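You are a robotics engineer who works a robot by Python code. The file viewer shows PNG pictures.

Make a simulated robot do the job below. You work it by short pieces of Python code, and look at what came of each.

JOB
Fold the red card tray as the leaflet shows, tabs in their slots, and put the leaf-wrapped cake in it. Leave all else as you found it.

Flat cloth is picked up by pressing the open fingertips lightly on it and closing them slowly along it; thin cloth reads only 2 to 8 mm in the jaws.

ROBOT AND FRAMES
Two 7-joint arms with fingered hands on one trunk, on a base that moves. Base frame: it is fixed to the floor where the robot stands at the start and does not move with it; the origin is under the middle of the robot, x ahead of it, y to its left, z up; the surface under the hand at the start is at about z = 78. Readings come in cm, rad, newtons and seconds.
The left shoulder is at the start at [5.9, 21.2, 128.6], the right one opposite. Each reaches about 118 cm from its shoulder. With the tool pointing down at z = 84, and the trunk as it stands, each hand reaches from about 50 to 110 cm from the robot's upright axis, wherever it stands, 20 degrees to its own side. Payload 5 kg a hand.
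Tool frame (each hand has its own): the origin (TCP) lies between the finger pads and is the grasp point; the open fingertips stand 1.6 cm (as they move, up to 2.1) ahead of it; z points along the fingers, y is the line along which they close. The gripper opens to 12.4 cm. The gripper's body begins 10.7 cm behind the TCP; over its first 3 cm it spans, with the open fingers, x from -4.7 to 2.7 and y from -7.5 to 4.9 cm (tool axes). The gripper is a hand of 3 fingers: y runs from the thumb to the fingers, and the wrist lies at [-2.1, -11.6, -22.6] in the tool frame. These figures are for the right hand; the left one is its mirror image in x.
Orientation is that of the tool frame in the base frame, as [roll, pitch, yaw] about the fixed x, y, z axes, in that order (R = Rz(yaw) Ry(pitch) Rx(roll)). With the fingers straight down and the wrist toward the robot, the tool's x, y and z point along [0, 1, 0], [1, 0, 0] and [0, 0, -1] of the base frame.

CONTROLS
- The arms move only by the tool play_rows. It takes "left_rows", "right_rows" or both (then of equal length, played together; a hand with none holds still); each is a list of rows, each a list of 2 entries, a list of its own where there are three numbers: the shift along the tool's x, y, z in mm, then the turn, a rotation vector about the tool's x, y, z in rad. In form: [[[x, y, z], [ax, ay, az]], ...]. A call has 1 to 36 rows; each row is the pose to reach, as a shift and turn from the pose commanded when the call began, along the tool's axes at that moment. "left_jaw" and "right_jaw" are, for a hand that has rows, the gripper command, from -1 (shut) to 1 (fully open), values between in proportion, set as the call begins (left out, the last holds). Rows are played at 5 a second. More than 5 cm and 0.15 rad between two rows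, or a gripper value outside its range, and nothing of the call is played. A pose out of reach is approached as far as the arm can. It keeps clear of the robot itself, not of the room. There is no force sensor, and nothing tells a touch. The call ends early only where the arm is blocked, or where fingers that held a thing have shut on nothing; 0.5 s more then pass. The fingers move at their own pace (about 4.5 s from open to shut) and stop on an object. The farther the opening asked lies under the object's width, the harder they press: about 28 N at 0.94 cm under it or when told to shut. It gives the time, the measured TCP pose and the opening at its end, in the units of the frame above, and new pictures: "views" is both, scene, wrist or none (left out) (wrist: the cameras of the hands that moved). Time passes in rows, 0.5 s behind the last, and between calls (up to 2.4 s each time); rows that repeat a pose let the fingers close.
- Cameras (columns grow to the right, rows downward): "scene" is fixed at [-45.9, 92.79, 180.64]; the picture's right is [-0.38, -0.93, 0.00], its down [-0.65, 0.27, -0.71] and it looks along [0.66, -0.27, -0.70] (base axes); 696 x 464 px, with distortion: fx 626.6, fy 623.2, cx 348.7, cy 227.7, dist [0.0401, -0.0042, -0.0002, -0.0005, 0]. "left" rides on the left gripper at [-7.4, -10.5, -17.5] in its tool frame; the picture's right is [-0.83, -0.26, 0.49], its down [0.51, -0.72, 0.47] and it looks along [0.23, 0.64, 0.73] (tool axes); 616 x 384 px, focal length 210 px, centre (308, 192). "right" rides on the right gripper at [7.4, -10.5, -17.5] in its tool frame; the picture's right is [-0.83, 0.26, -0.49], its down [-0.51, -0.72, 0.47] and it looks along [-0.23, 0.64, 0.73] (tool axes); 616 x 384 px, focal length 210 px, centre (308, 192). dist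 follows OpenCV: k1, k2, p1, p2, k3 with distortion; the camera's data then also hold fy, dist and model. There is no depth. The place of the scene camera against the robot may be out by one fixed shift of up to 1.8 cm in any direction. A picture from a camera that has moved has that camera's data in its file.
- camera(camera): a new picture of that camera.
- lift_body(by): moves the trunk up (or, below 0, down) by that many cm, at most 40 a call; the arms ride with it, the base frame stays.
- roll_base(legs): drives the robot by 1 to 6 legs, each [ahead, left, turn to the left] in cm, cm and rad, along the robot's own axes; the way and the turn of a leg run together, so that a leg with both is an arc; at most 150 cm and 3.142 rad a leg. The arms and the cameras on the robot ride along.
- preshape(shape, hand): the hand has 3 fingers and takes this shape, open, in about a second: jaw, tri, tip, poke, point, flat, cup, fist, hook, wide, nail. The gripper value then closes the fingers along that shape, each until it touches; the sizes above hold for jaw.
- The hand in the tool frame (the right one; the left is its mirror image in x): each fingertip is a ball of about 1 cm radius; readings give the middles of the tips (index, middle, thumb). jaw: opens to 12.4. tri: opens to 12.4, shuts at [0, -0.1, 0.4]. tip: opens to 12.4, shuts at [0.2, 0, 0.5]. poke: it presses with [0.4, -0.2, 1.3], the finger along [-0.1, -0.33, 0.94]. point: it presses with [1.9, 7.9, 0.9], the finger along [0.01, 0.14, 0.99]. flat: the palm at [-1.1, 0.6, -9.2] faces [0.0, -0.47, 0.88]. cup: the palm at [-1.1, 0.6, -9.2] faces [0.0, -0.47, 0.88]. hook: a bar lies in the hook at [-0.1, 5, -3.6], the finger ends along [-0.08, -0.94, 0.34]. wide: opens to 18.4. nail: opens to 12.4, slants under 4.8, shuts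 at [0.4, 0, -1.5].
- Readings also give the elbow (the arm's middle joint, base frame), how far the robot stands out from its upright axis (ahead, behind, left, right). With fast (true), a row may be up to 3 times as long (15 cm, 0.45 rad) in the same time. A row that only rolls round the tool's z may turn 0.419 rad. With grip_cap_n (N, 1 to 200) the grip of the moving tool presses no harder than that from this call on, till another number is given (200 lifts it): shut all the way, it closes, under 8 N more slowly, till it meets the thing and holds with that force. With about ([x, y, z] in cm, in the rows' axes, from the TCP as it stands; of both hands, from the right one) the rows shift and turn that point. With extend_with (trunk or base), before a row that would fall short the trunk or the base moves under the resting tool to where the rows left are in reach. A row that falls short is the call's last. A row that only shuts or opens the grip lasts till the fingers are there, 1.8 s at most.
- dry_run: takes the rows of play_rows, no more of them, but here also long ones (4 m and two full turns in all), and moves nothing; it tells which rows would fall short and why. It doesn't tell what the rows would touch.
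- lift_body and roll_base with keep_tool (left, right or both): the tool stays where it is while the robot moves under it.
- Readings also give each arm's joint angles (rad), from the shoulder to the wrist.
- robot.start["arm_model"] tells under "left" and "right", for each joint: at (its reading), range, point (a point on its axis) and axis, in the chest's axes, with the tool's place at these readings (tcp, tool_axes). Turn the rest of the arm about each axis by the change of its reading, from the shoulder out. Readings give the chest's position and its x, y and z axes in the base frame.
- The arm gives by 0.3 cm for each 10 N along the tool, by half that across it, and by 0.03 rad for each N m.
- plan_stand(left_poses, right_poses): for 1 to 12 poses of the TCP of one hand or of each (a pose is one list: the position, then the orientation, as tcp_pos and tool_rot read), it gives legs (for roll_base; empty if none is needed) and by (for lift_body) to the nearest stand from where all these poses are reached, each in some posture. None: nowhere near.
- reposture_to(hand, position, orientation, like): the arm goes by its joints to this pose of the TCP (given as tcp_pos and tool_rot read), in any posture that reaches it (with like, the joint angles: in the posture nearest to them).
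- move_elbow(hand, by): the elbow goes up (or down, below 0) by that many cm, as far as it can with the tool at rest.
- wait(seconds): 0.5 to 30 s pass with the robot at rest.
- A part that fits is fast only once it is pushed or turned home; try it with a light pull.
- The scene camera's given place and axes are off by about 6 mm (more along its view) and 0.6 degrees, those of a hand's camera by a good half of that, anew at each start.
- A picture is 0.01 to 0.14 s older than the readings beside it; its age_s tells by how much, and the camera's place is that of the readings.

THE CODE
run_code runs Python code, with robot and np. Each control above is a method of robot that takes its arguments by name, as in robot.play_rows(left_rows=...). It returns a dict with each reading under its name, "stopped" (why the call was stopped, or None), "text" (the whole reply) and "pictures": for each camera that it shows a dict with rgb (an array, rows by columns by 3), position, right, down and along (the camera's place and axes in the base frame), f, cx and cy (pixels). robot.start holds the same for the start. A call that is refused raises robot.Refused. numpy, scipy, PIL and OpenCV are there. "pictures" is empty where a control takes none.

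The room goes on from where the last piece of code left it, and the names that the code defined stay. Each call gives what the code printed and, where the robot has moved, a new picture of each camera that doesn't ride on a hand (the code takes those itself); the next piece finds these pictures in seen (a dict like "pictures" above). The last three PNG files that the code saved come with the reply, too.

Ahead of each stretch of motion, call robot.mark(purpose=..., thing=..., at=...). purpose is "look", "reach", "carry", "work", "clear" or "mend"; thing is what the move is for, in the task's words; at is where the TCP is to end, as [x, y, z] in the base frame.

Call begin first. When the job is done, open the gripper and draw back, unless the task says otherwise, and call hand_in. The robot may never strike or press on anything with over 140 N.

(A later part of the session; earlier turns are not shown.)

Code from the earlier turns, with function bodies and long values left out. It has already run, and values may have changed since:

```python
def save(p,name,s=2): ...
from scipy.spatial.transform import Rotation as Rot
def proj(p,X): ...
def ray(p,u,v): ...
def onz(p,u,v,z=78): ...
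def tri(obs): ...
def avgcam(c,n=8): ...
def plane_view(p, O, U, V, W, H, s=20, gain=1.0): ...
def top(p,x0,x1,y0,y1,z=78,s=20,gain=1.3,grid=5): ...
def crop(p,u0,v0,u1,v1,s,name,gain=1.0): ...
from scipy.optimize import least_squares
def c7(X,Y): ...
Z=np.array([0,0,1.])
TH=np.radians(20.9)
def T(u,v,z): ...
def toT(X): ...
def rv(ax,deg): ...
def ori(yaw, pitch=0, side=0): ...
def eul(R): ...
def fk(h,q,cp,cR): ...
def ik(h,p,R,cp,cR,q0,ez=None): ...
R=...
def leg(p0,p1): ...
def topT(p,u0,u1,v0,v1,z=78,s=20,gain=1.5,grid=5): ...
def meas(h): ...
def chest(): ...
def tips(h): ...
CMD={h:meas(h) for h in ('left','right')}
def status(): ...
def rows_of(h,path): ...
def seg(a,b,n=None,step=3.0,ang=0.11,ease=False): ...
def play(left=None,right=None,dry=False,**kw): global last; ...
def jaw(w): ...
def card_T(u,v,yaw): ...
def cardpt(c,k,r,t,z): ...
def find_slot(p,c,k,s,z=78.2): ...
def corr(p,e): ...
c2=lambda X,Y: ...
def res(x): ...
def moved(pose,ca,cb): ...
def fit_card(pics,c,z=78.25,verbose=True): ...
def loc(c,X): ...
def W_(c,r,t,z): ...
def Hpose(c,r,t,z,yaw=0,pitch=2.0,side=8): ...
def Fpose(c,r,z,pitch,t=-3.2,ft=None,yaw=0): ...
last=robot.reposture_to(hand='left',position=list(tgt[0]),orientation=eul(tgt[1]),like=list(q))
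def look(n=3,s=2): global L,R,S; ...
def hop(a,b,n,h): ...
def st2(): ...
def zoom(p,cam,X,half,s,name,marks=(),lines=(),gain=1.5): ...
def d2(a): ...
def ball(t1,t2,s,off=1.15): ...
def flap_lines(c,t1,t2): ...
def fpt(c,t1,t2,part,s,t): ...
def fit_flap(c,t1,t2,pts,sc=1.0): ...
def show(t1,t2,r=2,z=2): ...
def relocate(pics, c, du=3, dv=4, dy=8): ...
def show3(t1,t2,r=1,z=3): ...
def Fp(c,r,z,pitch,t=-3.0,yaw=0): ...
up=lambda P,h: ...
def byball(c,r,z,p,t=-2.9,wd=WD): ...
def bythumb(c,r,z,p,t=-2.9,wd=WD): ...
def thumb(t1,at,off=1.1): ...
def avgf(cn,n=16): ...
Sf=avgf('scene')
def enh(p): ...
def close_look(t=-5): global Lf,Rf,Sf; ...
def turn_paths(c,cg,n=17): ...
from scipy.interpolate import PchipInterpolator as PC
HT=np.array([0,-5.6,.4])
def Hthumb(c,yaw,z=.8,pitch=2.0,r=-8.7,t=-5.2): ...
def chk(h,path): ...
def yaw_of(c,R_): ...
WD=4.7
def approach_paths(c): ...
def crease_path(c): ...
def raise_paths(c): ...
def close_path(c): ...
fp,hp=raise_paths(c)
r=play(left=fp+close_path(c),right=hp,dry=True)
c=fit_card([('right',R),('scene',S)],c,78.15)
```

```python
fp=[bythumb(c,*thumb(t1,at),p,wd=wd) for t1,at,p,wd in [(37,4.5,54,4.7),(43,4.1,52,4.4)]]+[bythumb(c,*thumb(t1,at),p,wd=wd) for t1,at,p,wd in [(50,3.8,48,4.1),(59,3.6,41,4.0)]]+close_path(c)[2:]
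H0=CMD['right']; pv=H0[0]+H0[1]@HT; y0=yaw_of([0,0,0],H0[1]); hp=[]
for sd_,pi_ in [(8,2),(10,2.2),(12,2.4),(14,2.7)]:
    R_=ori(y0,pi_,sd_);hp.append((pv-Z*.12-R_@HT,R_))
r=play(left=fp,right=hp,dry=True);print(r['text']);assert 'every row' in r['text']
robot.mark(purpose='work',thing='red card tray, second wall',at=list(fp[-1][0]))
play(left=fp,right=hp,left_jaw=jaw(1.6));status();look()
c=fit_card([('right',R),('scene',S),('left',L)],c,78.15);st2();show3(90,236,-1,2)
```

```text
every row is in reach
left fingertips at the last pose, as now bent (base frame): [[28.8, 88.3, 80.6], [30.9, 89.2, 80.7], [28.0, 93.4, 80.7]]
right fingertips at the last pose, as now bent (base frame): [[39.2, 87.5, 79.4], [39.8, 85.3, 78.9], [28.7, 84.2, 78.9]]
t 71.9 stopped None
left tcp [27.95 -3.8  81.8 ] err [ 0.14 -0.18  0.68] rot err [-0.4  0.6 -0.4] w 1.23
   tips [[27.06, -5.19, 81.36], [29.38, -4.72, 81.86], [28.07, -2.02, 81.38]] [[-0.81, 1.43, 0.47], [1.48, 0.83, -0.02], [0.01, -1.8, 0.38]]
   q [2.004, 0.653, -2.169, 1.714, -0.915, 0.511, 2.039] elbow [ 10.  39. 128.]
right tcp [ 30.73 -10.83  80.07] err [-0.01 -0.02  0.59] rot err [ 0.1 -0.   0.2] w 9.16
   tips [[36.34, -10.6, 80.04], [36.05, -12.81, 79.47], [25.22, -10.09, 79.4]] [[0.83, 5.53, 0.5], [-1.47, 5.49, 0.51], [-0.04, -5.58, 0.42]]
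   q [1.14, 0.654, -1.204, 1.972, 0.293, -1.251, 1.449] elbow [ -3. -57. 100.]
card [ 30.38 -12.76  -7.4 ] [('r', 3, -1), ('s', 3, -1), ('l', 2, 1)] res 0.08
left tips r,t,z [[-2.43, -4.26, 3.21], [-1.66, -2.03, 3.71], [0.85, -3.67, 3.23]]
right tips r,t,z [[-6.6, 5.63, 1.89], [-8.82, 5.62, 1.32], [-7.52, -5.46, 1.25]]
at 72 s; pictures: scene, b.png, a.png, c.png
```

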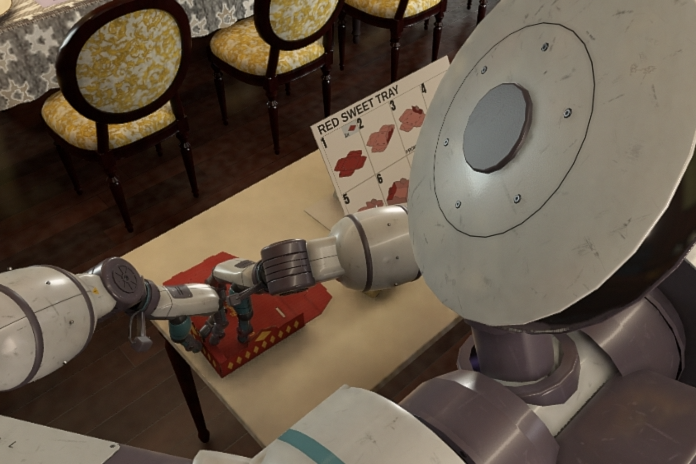

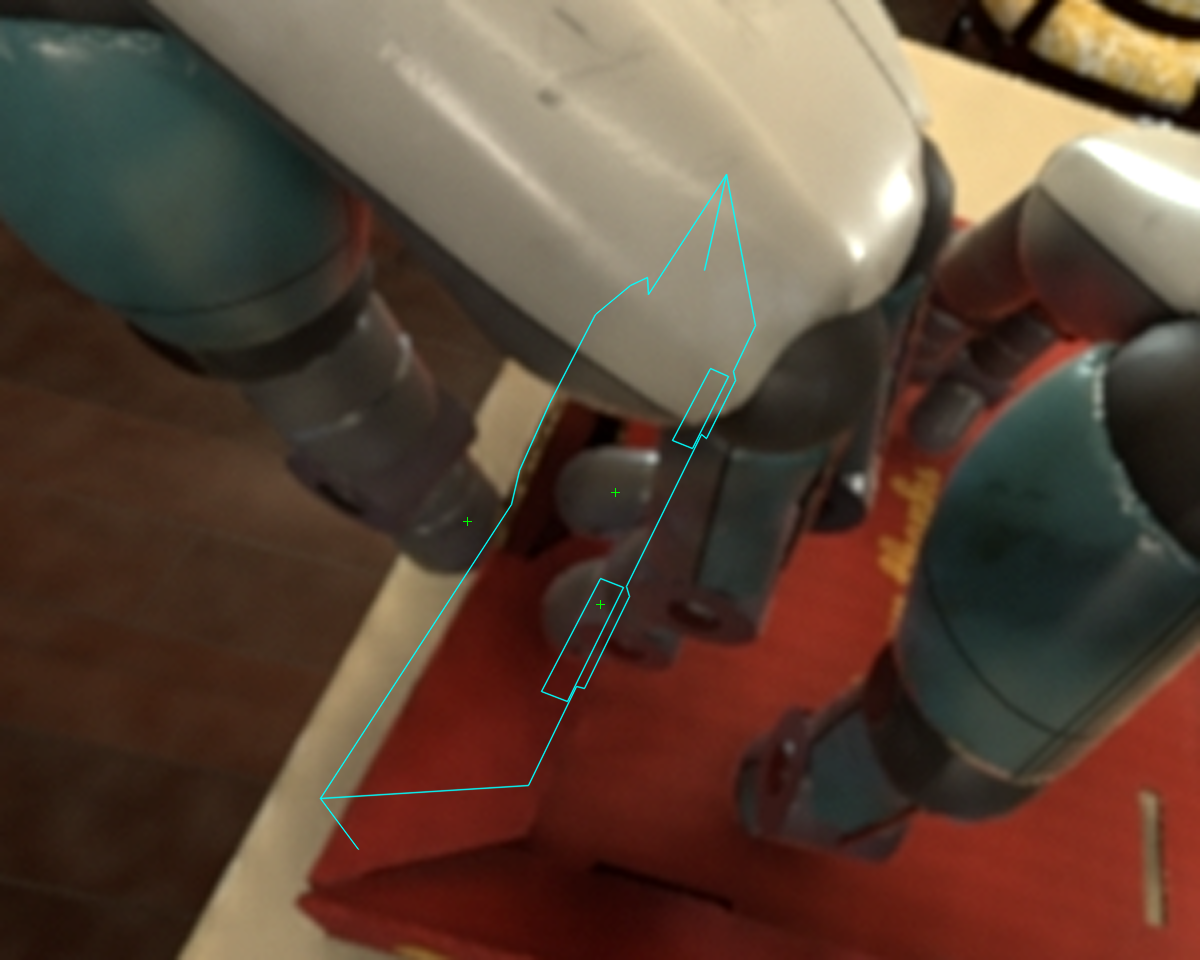

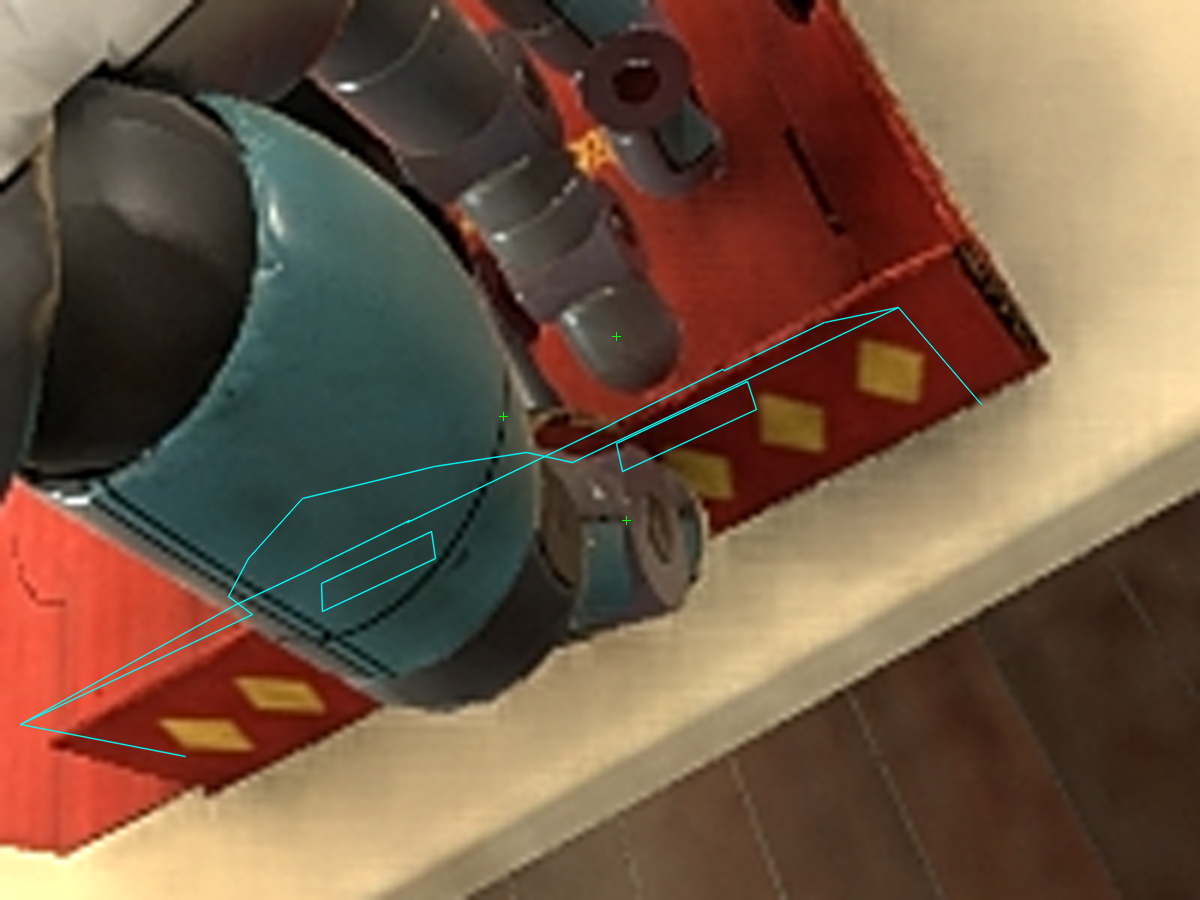

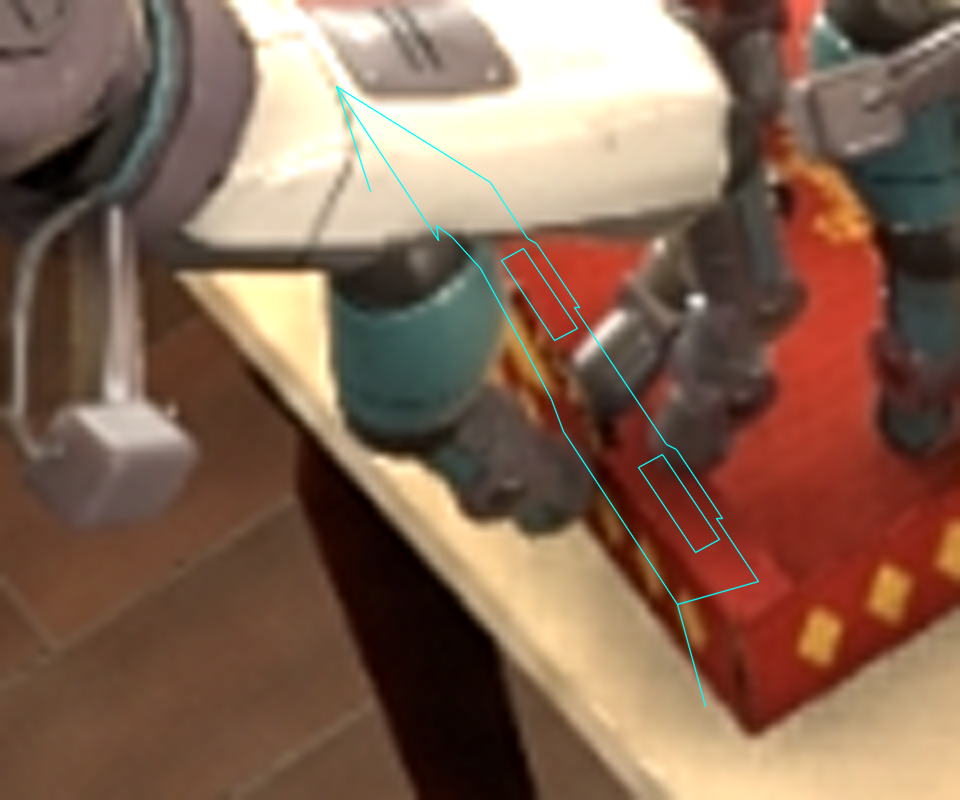

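```python
x=fit_flap(np.array([29.8,-12.6,-4]),90,240,[('a.png','o',0,-9.2,1032,360),('a.png','o',4.2,-9.2,950,245),('a.png','o',4.2,9.2,52,745),('a.png','o',0,9.2,208,790),('b.png','o',4.2,-9.2,310,886),('b.png','i',4.4,-7.25,530,838)],2)
c=x[:3];st2();close_look()
zoom(Sf,'scene',W_(c,-8,0,1),(80,60),7,'c.png',gain=1.8);
```

```text
flap [ 30.03 -12.36  -3.3   93.4  234.76] res [-0.3  0.3 -0.3  0.   1.   0.1  2.7 -0.4  0.2 -0.6  0.  -0.2  0.1  0.1  0.1  0.1 -0.1]
left tips r,t,z [[-2.52, -3.38, 3.21], [-1.91, -1.09, 3.71], [0.71, -2.55, 3.23]]
right tips r,t,z [[-7.38, 6.19, 1.89], [-9.61, 6.03, 1.32], [-7.51, -4.93, 1.25]]
at 72 s; pictures: b.png, a.png, c.png
```

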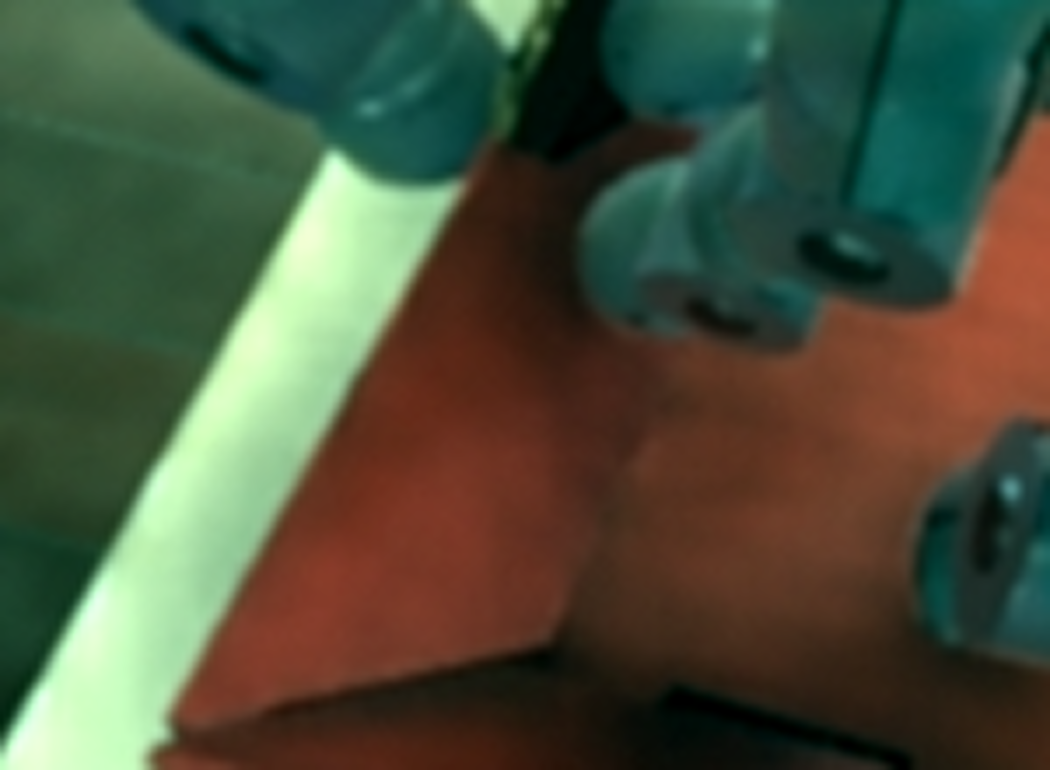

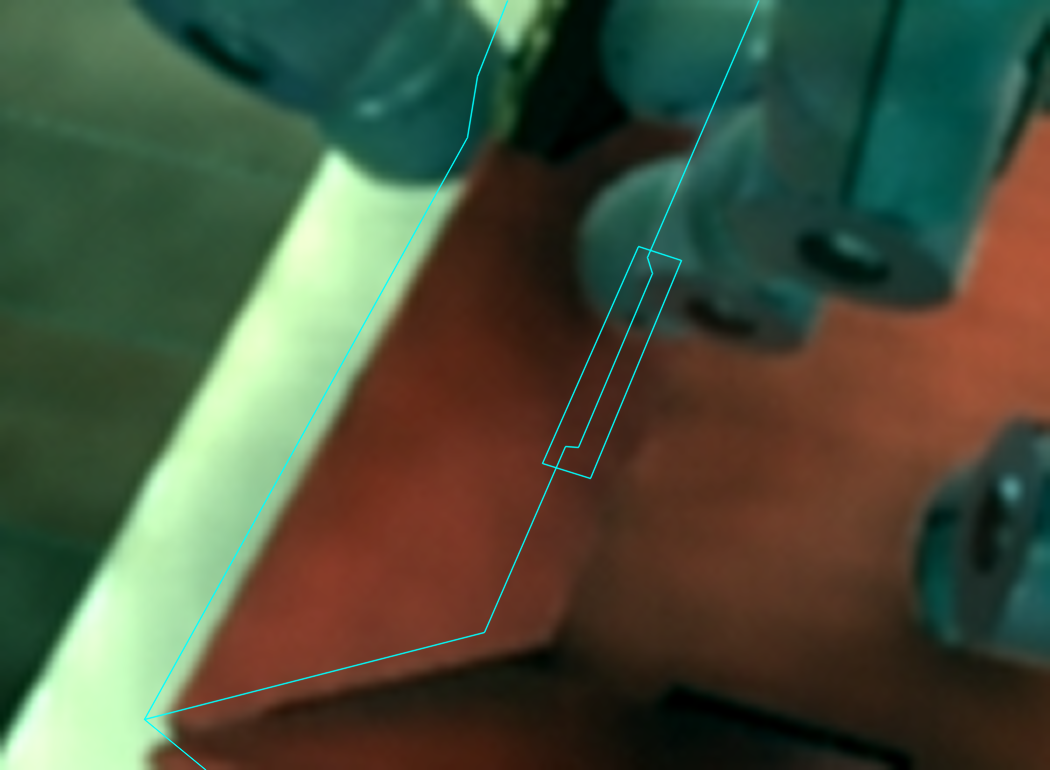

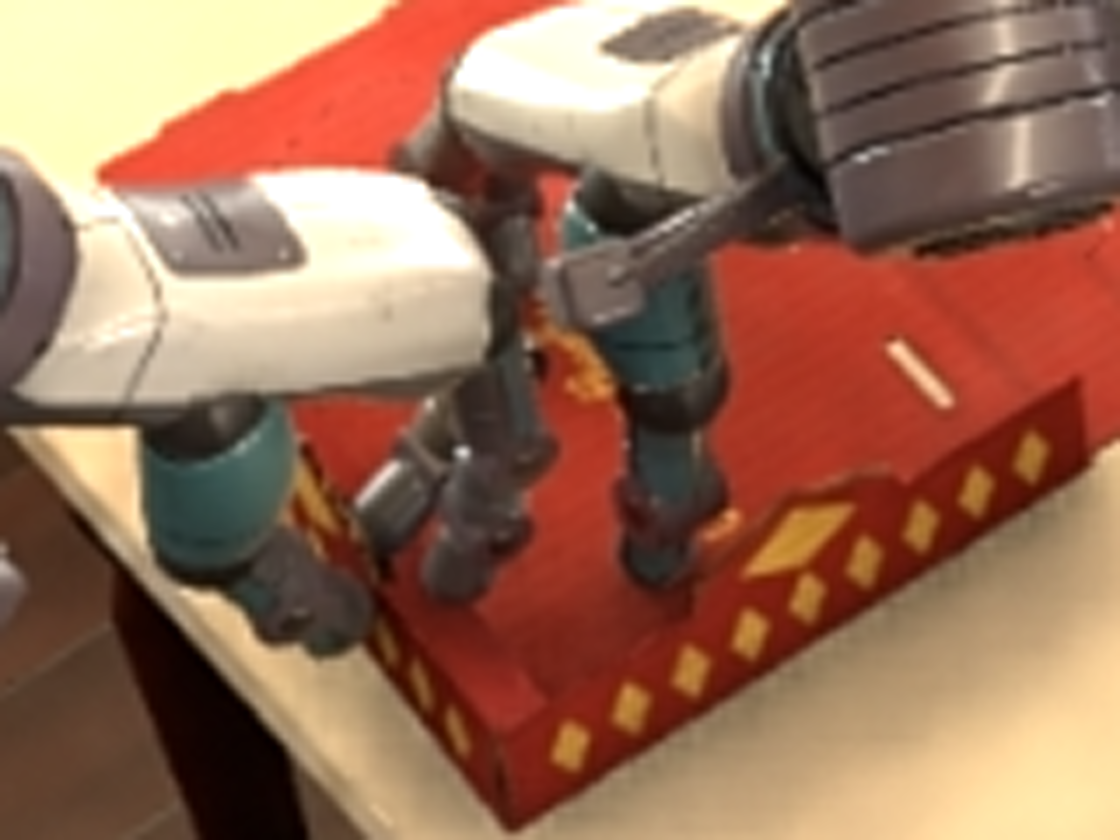

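```python
Cc,n_,t_=card_T(*c)
F0=CMD['left']
fp=[(F0[0]+n_*a+Z*b-t_*d,F0[1]) for a,b,d in [(.15,.4,.15),(.3,.45,.3),(.33,.35,.35),(.3,.25,.35)]]
robot.mark(purpose='work',thing='second wall tabs into their slots',at=list(fp[-1][0]))
play(left=fp,left_jaw=jaw(.9));status();st2();close_look()
```

```text
t 73.2 stopped None
left tcp [27.79 -3.38 81.96] err [ 0.31 -0.07  0.59] rot err [-0.4  0.7 -0.4] w 0.79
   tips [[26.94, -4.54, 81.53], [29.16, -4.37, 81.84], [27.92, -2.02, 81.66]] [[-0.79, 1.2, 0.45], [1.42, 0.91, 0.16], [0.04, -1.37, 0.27]]
   q [2.011, 0.661, -2.173, 1.724, -0.918, 0.508, 2.04] elbow [ 10.  39. 128.]
right tcp [ 30.77 -10.83  80.05] err [ 0.03 -0.02  0.57] rot err [0.1 0.1 0.2] w 9.01
   tips [[36.38, -10.59, 80.02], [36.09, -12.8, 79.45], [25.17, -10.06, 79.47]] [[0.83, 5.53, 0.5], [-1.47, 5.49, 0.51], [-0.01, -5.67, 0.33]]
   q [1.14, 0.654, -1.206, 1.974, 0.29, -1.253, 1.45] elbow [ -3. -57. 100.]
left tips r,t,z [[-1.87, -3.54, 3.38], [-1.58, -1.33, 3.69], [0.7, -2.71, 3.51]]
right tips r,t,z [[-7.38, 6.24, 1.87], [-9.6, 6.07, 1.3], [-7.49, -4.98, 1.32]]
at 73 s; pictures: scene, b.png, a.png
```

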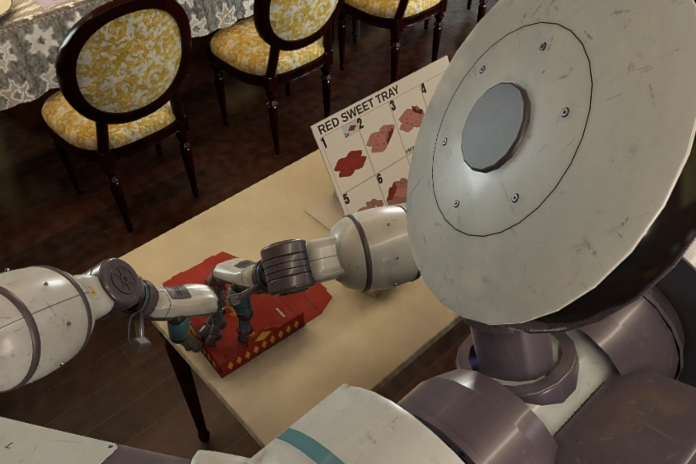

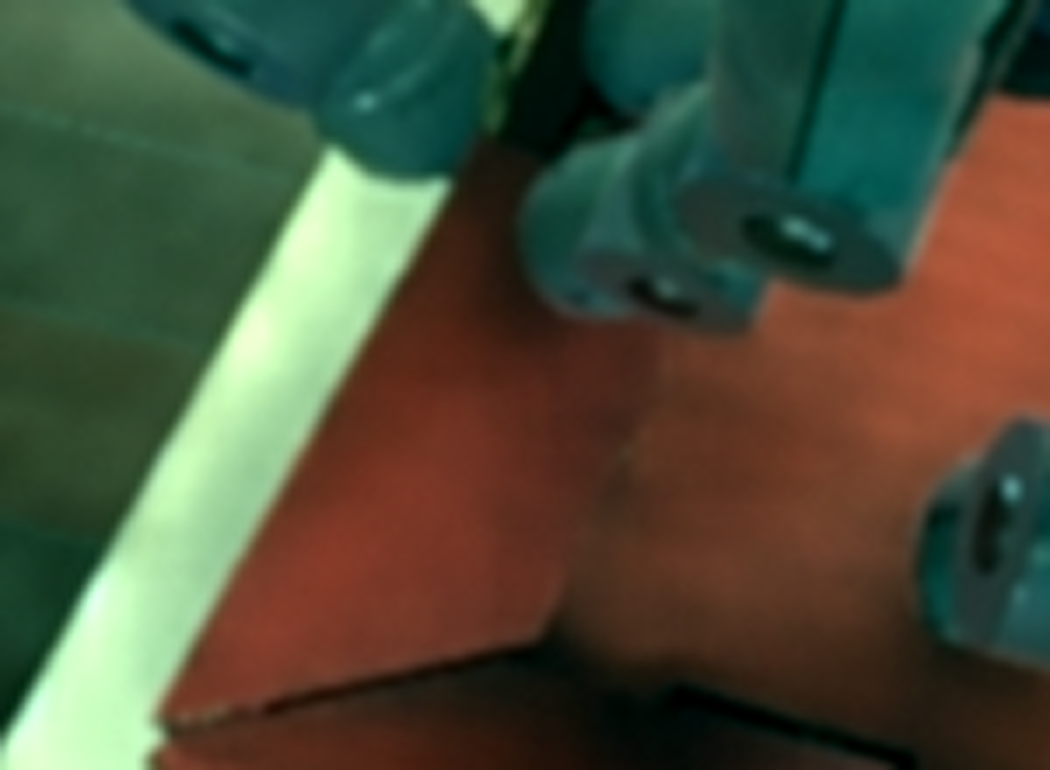

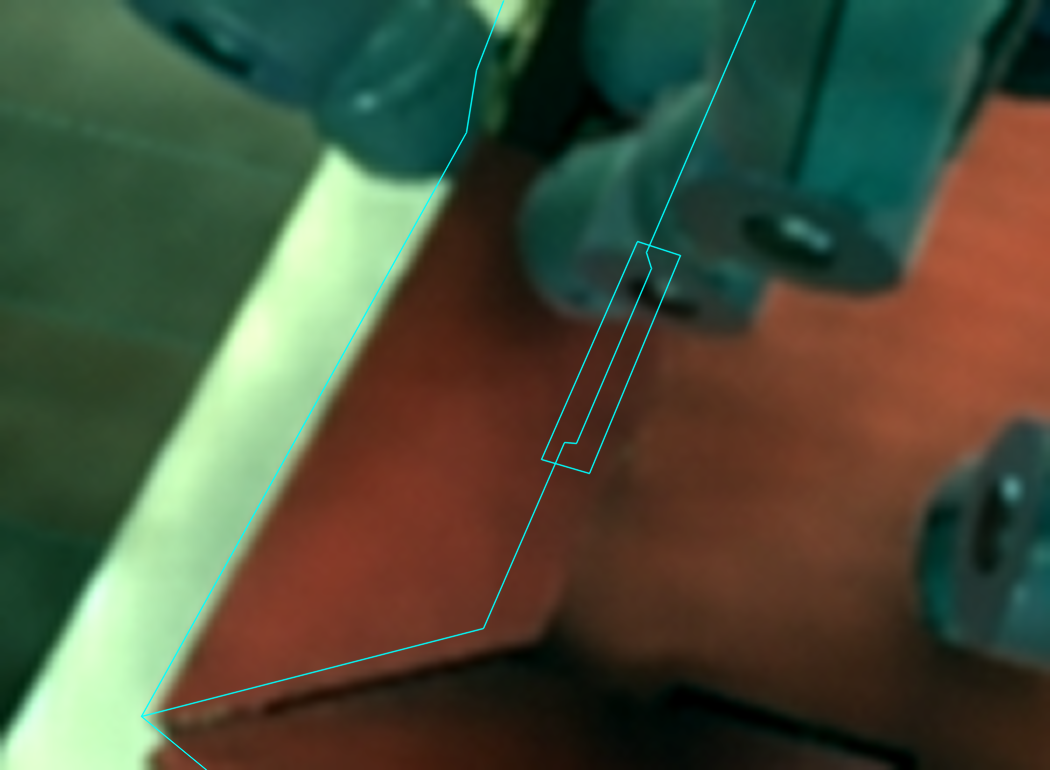

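```python
F0=CMD['left']
fp=[(F0[0]+n_*a+Z*b,F0[1]) for a,b in [(.2,.3),(.35,.3),(.3,.15)]]
robot.mark(purpose='work',thing='second wall tabs into their slots',at=list(fp[-1][0]))
play(left=fp,left_jaw=jaw(.3));status();st2();close_look()
```

```text
t 74.3 stopped None
left tcp [27.69 -3.01 82.03] err [ 0.19 -0.    0.51] rot err [-0.3  0.5 -0.4] w 0.75
   tips [[26.88, -4.02, 81.66], [29.09, -3.87, 81.97], [27.85, -1.73, 81.83]] [[-0.75, 1.05, 0.39], [1.45, 0.78, 0.09], [0.08, -1.29, 0.17]]
   q [2.009, 0.667, -2.173, 1.724, -0.916, 0.517, 2.035] elbow [ 10.  40. 128.]
right tcp [ 30.78 -10.77  80.12] err [0.04 0.04 0.64] rot err [0.2 0.1 0.1] w 9.21
   tips [[36.39, -10.52, 80.08], [36.08, -12.89, 79.48], [25.21, -10.03, 79.54]] [[0.83, 5.53, 0.5], [-1.63, 5.48, 0.5], [-0.02, -5.64, 0.34]]
   q [1.141, 0.654, -1.204, 1.972, 0.297, -1.251, 1.447] elbow [ -3. -57. 100.]
left tips r,t,z [[-1.36, -3.62, 3.51], [-1.08, -1.43, 3.82], [0.99, -2.79, 3.68]]
right tips r,t,z [[-7.3, 6.24, 1.93], [-9.68, 6.07, 1.33], [-7.45, -4.95, 1.39]]
at 74 s; pictures: scene, b.png, a.png
```

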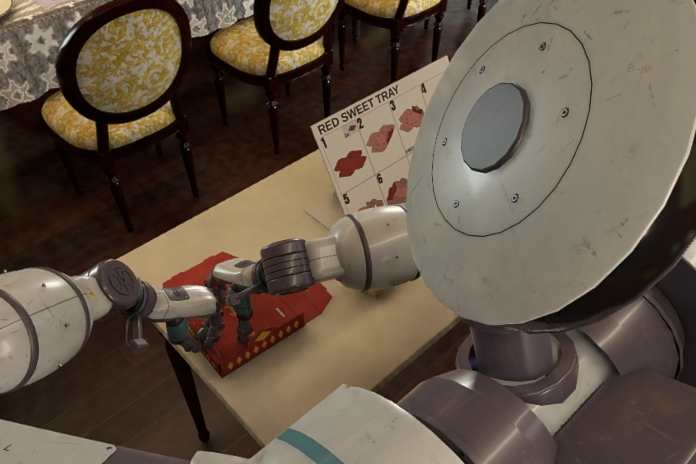

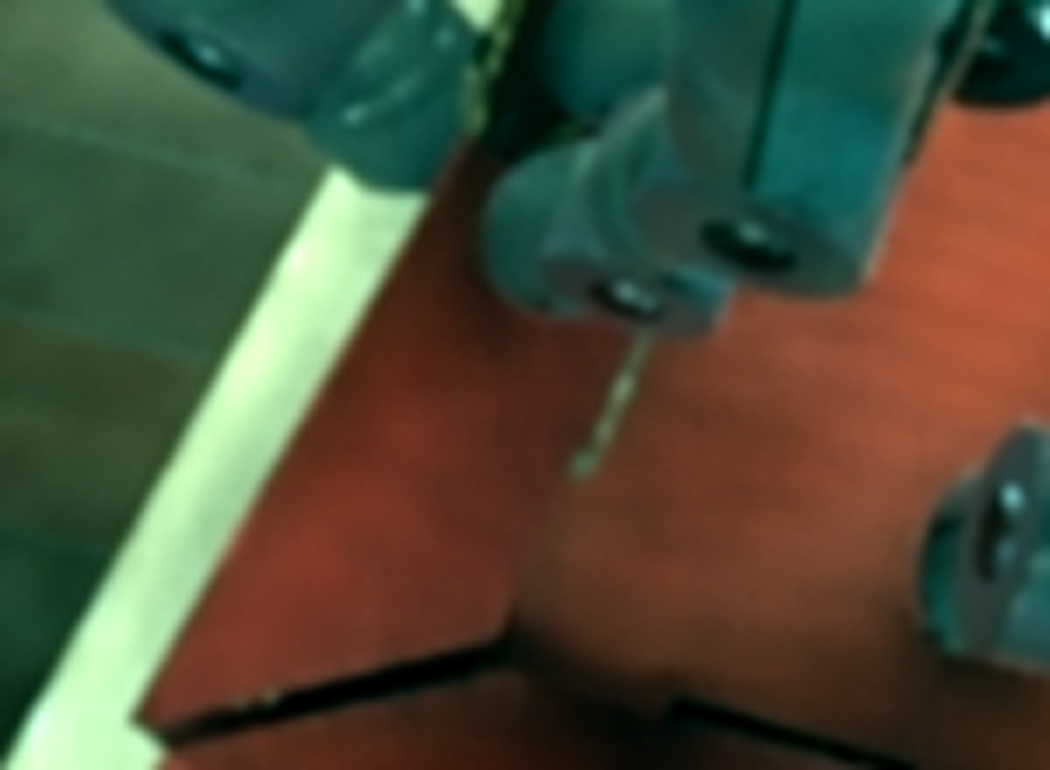

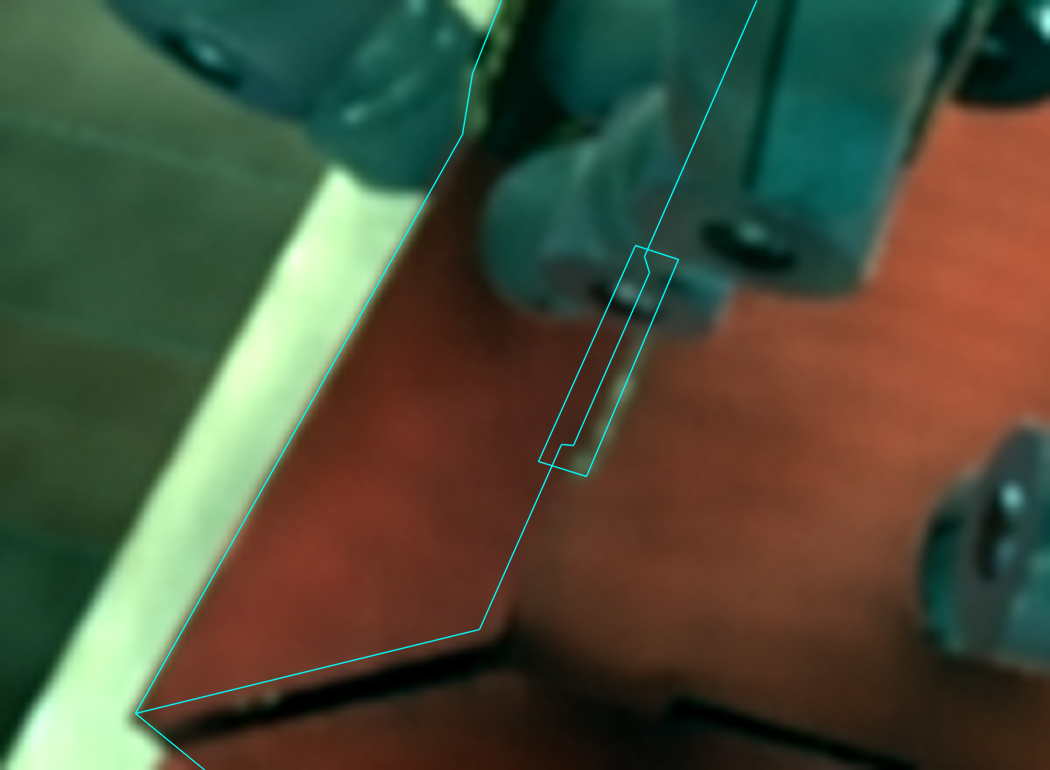

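```python
def turn_paths(c,cg,n=17,lift=.35):
    ss=np.arange(1,n+1)/n; ss=.55*ss+.45*(3*ss**2-2*ss**3)
    F0=up(CMD['left'],lift);H0=CMD['right']
    fp=[F0]*2+[moved(F0,c,c+(cg-c)*s) for s in ss]
    Hh=Hpose(c,-11,0.3,3.3,0); Hs=seg(up(H0,1.7),Hh,4)+[Hh]*n
    hp=[up(H0,.9),up(H0,1.7)]+[moved(Hs[i],c,c+(cg-c)*s*np.array([1,1,.85])) for i,s in enumerate(ss)]
    return fp,hp
cg=np.array([29.8,-10.7,92.])
fp,hp=turn_paths(c,cg);print(chk('left',fp),chk('right',hp))
r=play(left=fp,right=hp,dry=True);print(r['text'])
assert 'every row' in r['text']
robot.mark(purpose='carry',thing='red card tray, quarter turn',at=list(fp[-1][0]))
play(left=fp,right=hp);status();look()
c=relocate([('scene',S),('right',R),('left',L)],cg-[0,0,90],3,3,12)
```

```text
(np.float64(1.07), 0.12) (np.float64(0.9), 0.102)
left hand would fall short: row 13, 14, 15, 16, 17, 18, 19 (row 13: joint 5, 7 at its end (1 is at the shoulder); short by 1.1 cm and 0.122 rad; the last pose is in reach with the trunk moved by 5.0 cm; with extend_with the robot looks for a place from which the rows are in reach)
left fingertips at the last pose, as now bent (base frame): [[27.2, 78.3, 81.5], [26.0, 80.3, 81.8], [24.8, 78.3, 81.7]]
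right fingertips at the last pose, as now bent (base frame): [[32.9, 90.9, 81.2], [35.3, 91.2, 80.9], [35.4, 80.0, 80.8]]
Traceback (most recent call last):
  File "code40", line 12, in <module>
    assert 'every row' in r['text']
           ^^^^^^^^^^^^^^^^^^^^^^^^
AssertionError
at 74 s; pictures: scene
```

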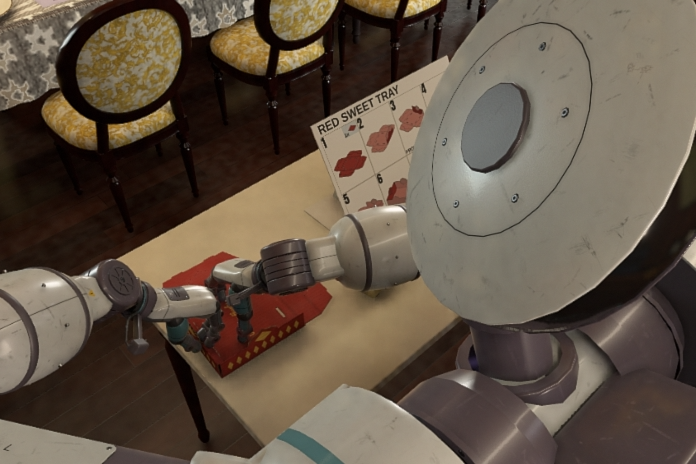

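```python
def out_path(c,cn):
    s0=loc(c,CMD['left'][0]); y0=yaw_of(c,CMD['left'][1])+90
    E=byball(cn,13,-1.6,76,t=-3.4,wd=WD); e=loc(c,E[0])
    K=np.array([(0,*s0,y0,1),(2,*(s0+[-.4,0,.8]),y0,1),(4,s0[0]-.2,s0[1],6.3,y0,4),(6,1.2,s0[1],8.6,y0,14),(8,5,s0[1],8.3,y0,28),(11,11,e[1],4.2,cn[2]-c[2],50),(15,*e,cn[2]-c[2],76)])
    f=PC(K[:,0],K[:,1:])
    return [Fp(c,a[0],a[2],a[4],t=a[1],yaw=a[3]) for a in f(np.arange(1,16))]
cn=np.array([29.8,-10.7,0.])
fp=out_path(c,cn);print(chk('left',fp))
print([loc(c,p+R_@[0,2.3,.5]).round(1)[[0,2]].tolist() for p,R_ in fp])
r=play(left=fp,dry=True);print(r['text']);assert 'every row' in r['text']
robot.mark(purpose='clear',thing='red card tray, second wall',at=list(fp[-1][0]))
play(left=fp,left_jaw=jaw(2.6));status();look()
c2_=fit_card([('right',R),('scene',S)],c,78.15)
zoom(S,'scene',W_(c,-8,0,1),(80,60),7,'c.png',gain=1.8)
zoom(enh(R),'right',W_(c,-5,-2,1),(160,120),4,'b.png',gain=1)
zoom(enh(R),'right',W_(c,-5,-2,1),(160,120),4,'a.png',lines=flap_lines(c,90,244)+flap_lines(c+[0,0,90],90,244),gain=1);
```

```text
(np.float64(2.82), 0.134)
[[-2.9, 3.2], [-3.0, 3.7], [-3.0, 4.7], [-2.8, 6.0], [-2.3, 7.6], [-1.2, 8.7], [0.6, 8.9], [2.7, 8.9], [4.9, 8.4], [7.2, 7.1], [9.1, 5.6], [10.7, 4.2], [12.2, 2.5], [13.4, 0.6], [14.4, -1.6]]
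every row is in reach
left fingertips at the last pose, as now bent (base frame): [[21.1, 104.9, 75.5], [23.1, 106.1, 75.2], [21.7, 105.9, 73.3]]
t 78.5 stopped None
left tcp [26.38 12.72 74.4 ] err [-0.02 -0.11 -0.09] rot err [ 0.  -0.   0.3] w 2.6
   tips [[25.51, 11.76, 76.42], [27.92, 11.63, 76.5], [26.41, 12.99, 71.99]] [[-0.86, 2.2, 0.44], [1.55, 2.29, 0.54], [0.02, -2.4, 0.32]]
   q [1.096, 0.672, -1.382, 0.803, 0.152, 1.716, 0.834] elbow [-4. 40. 99.]
right tcp [ 30.78 -10.81  80.11] err [0.04 0.   0.63] rot err [ 0.2 -0.   0.2] w 9.01
   tips [[36.39, -10.57, 80.06], [36.16, -12.83, 79.53], [25.26, -10.06, 79.6]] [[0.83, 5.53, 0.5], [-1.5, 5.56, 0.47], [0.0, -5.59, 0.28]]
   q [1.141, 0.656, -1.204, 1.976, 0.293, -1.255, 1.449] elbow [ -2. -56. 100.]
card [ 29.85 -12.32  -2.65] [('r', 3, -1), ('s', 0, 1), ('s', 1, -1), ('s', 3, -1)] res 0.83
at 79 s; pictures: scene, c.png, b.png, a.png
```

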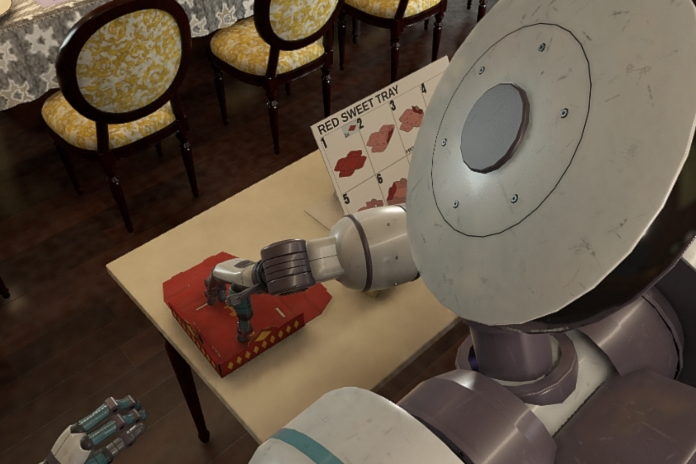

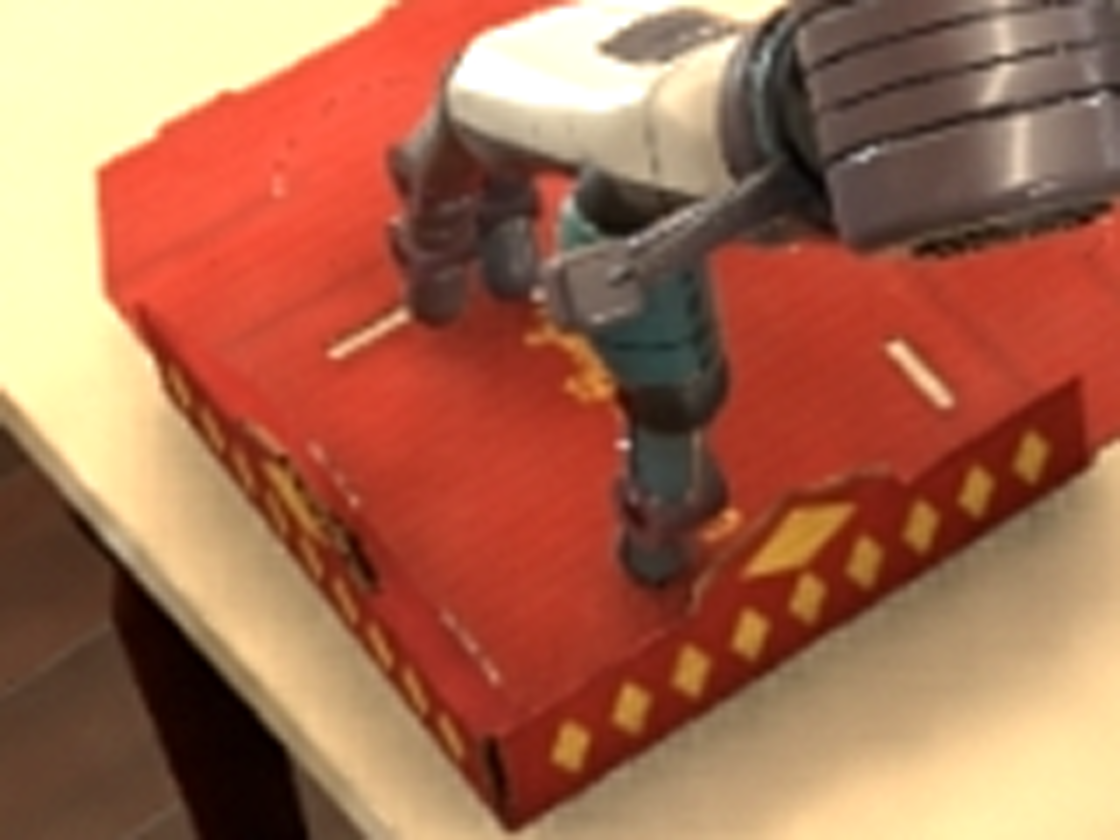

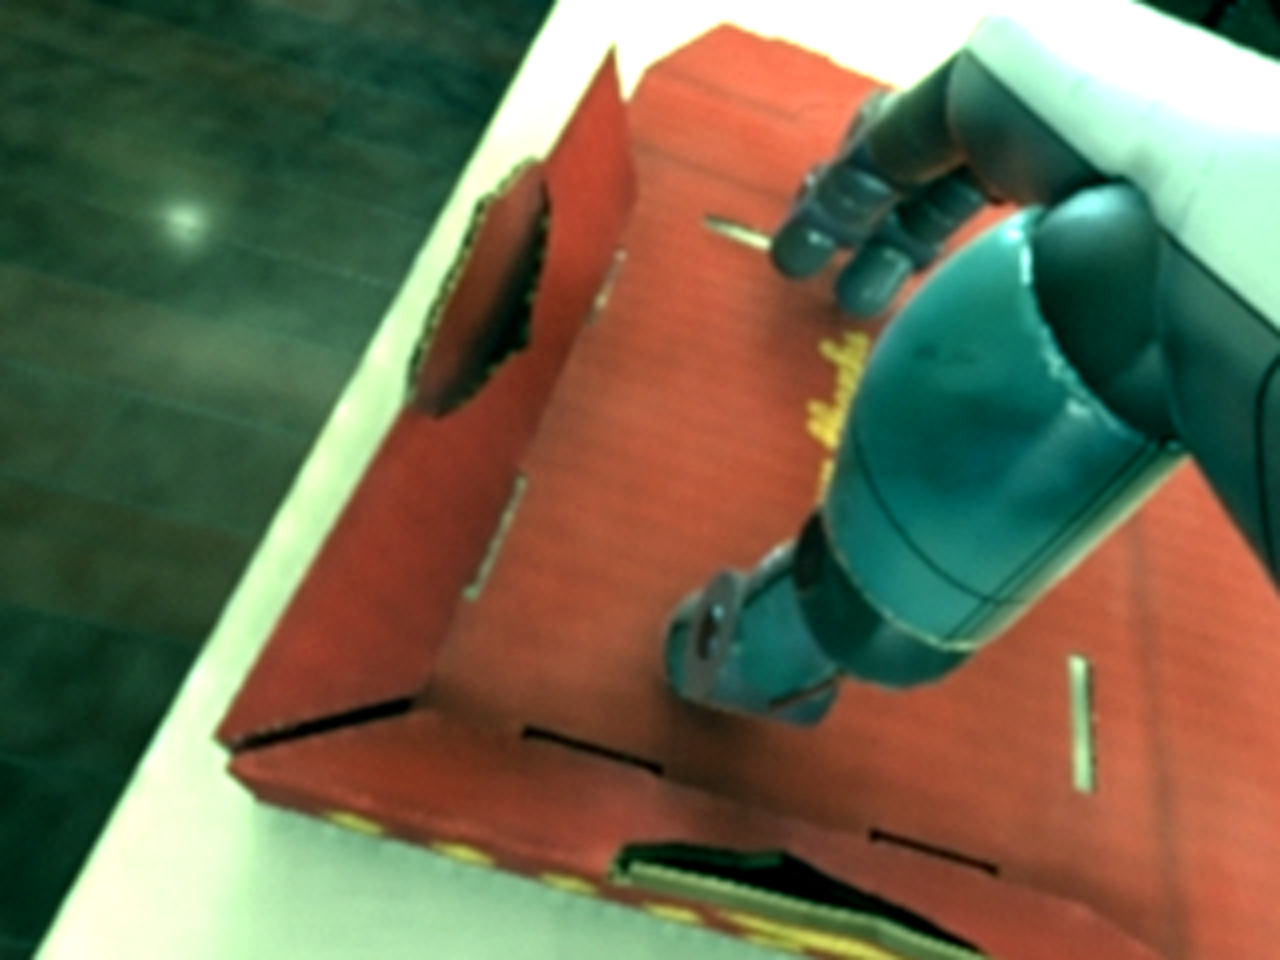

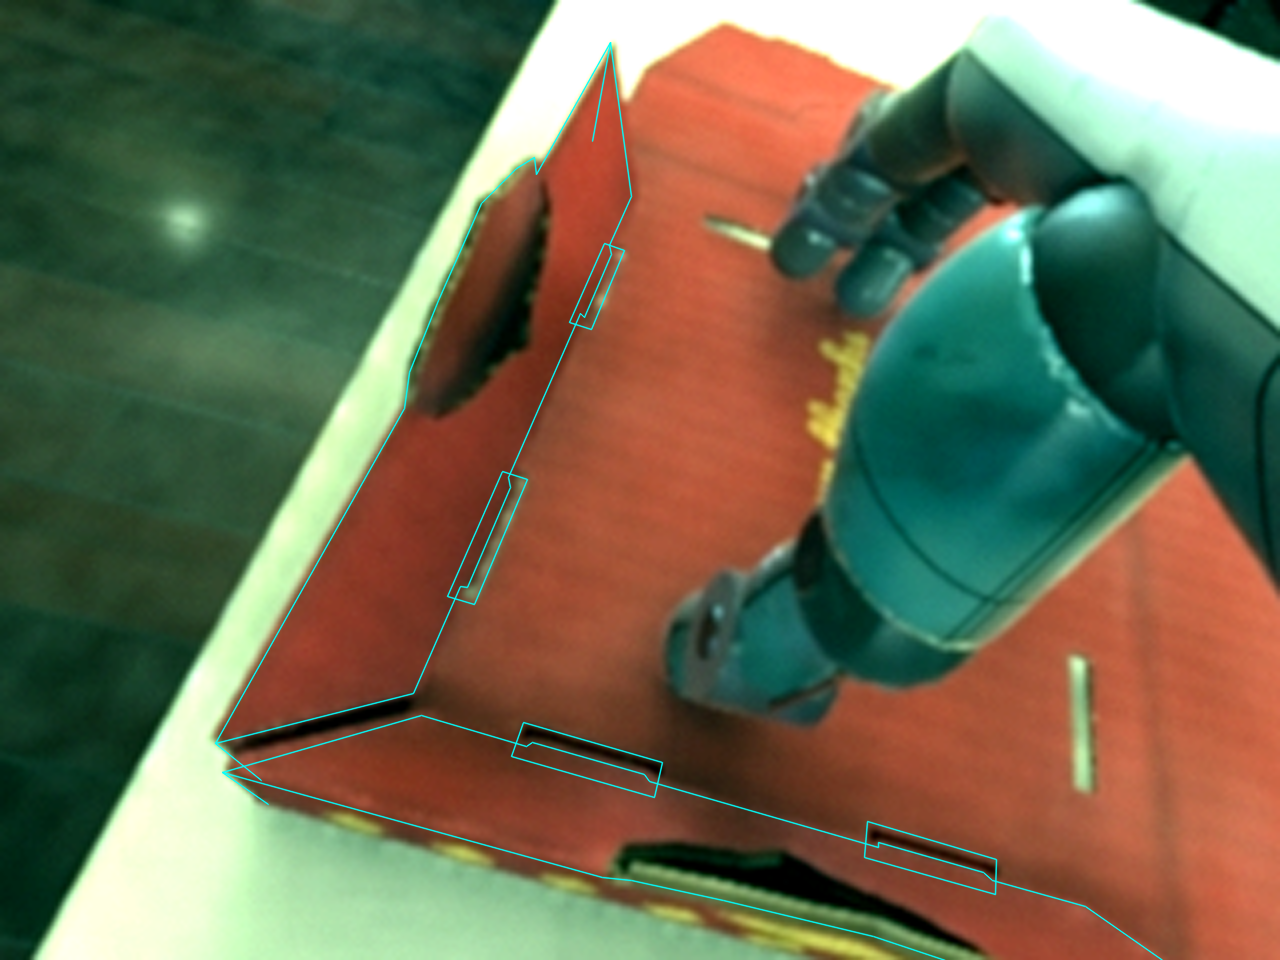

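```python
def Hp(c,r,t,z,yaw,pitch,side): return (W_(c,r,t,z),ori(c[2]+yaw,pitch,side))
def Hparams(c,P):
    f=least_squares(lambda a:(ori(c[2]+a[0],a[1],a[2])-P[1]).ravel(),[yaw_of(c,P[1]),0,0]); return np.r_[loc(c,P[0]),f.x]
def Hspline(c,K):
    K=np.array(K,float); return [Hp(c,*a) for a in PC(K[:,0],K[:,1:])(np.arange(1,int(K[-1,0])+1))]
def grab_path(c):
    s=Hparams(c,CMD['right'])
    return Hspline(c,[(0,*s),(2,s[0],s[1],5.0,s[3],s[4],s[5]*.85),(4,(s[0]-5.3)/2,-1.2,7.8,s[3]/2,1.5,s[5]*.55),(6,-5.5,-5.5,8,0,1,s[5]*.25),(8,-5.3,-8.6,6.8,0,1,0),(11,-5.3,-8.85,3.15,0,1,0)])
def Hturn(c,cg,P0,n=17):
    ss=np.arange(1,n+1)/n; ss=.55*ss+.45*(3*ss**2-2*ss**3); return [moved(P0,c,c+(cg-c)*s) for s in ss]
cg=np.array([29.8,-10.7,93.])
hp=grab_path(c);hp2=Hturn(c,cg,hp[-1]);print(chk('right',hp+hp2))
r=play(right=hp+hp2,dry=True);print(r['text']);assert 'every row' in r['text']
robot.mark(purpose='reach',thing='red card tray, near wall',at=list(hp[-1][0]))
play(right=hp+[hp[-1]],right_jaw=jaw(.95));status();st2()
assert not last['stopped'] and .8<last['right_gripper_width']<1.8
robot.mark(purpose='carry',thing='red card tray, quarter turn',at=list(hp2[-1][0]))
play(right=hp2);status();look()
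c=relocate([('scene',S),('right',R)],cg-[0,0,90],3,3,12)
```

```text
(np.float64(2.32), 0.121)
every row is in reach
right fingertips at the last pose, as now bent (base frame): [[29.9, 80.0, 80.9], [32.0, 80.9, 80.9], [35.2, 70.1, 80.9]]
t 81.5 stopped None
left tcp [26.52 12.74 74.25] err [ 0.12 -0.09 -0.24] rot err [0.  0.1 0.2] w 2.6
   tips [[25.65, 11.78, 76.27], [28.06, 11.66, 76.35], [26.55, 13.01, 71.84]] [[-0.86, 2.2, 0.44], [1.55, 2.29, 0.54], [0.02, -2.4, 0.32]]
   q [1.098, 0.672, -1.382, 0.805, 0.152, 1.716, 0.834] elbow [-4. 40. 99.]
right tcp [21.6  -7.69 81.8 ] err [ 0.16 -0.04  0.5 ] rot err [-0.4  0.2  0.2] w 1.04
   tips [[22.7, -6.87, 81.44], [22.68, -9.34, 81.51], [20.31, -7.59, 81.55]] [[0.88, 1.04, 0.39], [-1.58, 1.17, 0.31], [0.02, -1.3, 0.22]]
   q [1.203, 0.562, -1.34, 2.129, 0.25, -1.634, 1.422] elbow [  1. -52. 100.]
left tips r,t,z [[14.34, -5.76, -1.88], [14.36, -3.35, -1.8], [15.62, -4.94, -6.31]]
right tips r,t,z [[-4.45, -7.64, 3.29], [-6.91, -7.52, 3.36], [-5.3, -9.98, 3.4]]
t 85.3 stopped None
left tcp [26.56 12.76 74.27] err [ 0.16 -0.07 -0.22] rot err [0.  0.  0.2] w 2.6
   tips [[25.69, 11.8, 76.29], [28.1, 11.68, 76.37], [26.59, 13.04, 71.86]] [[-0.86, 2.2, 0.44], [1.55, 2.29, 0.54], [0.02, -2.4, 0.32]]
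   q [1.096, 0.67, -1.384, 0.798, 0.15, 1.719, 0.834] elbow [-4. 39. 99.]
right tcp [ 26.15 -19.71  81.32] err [0.08 0.05 0.02] rot err [-0.2 -0.1 -0.1] w 0.81
   tips [[25.28, -18.58, 80.85], [27.69, -18.21, 80.81], [26.24, -21.39, 80.81]] [[0.81, 1.16, 0.49], [-1.62, 1.4, 0.54], [0.0, -1.7, 0.47]]
   q [1.559, 0.859, -1.56, 1.756, 1.796, -0.866, -0.962] elbow [  1. -64. 115.]
card [ 30.61 -11.26  -4.42] [('s', 0, 1), ('s', 0, -1), ('s', 1, 1), ('s', 1, -1), ('s', 3, -1), ('r', 2, -1)] res 0.45
at 85 s; pictures: scene, a.png, b.png
```

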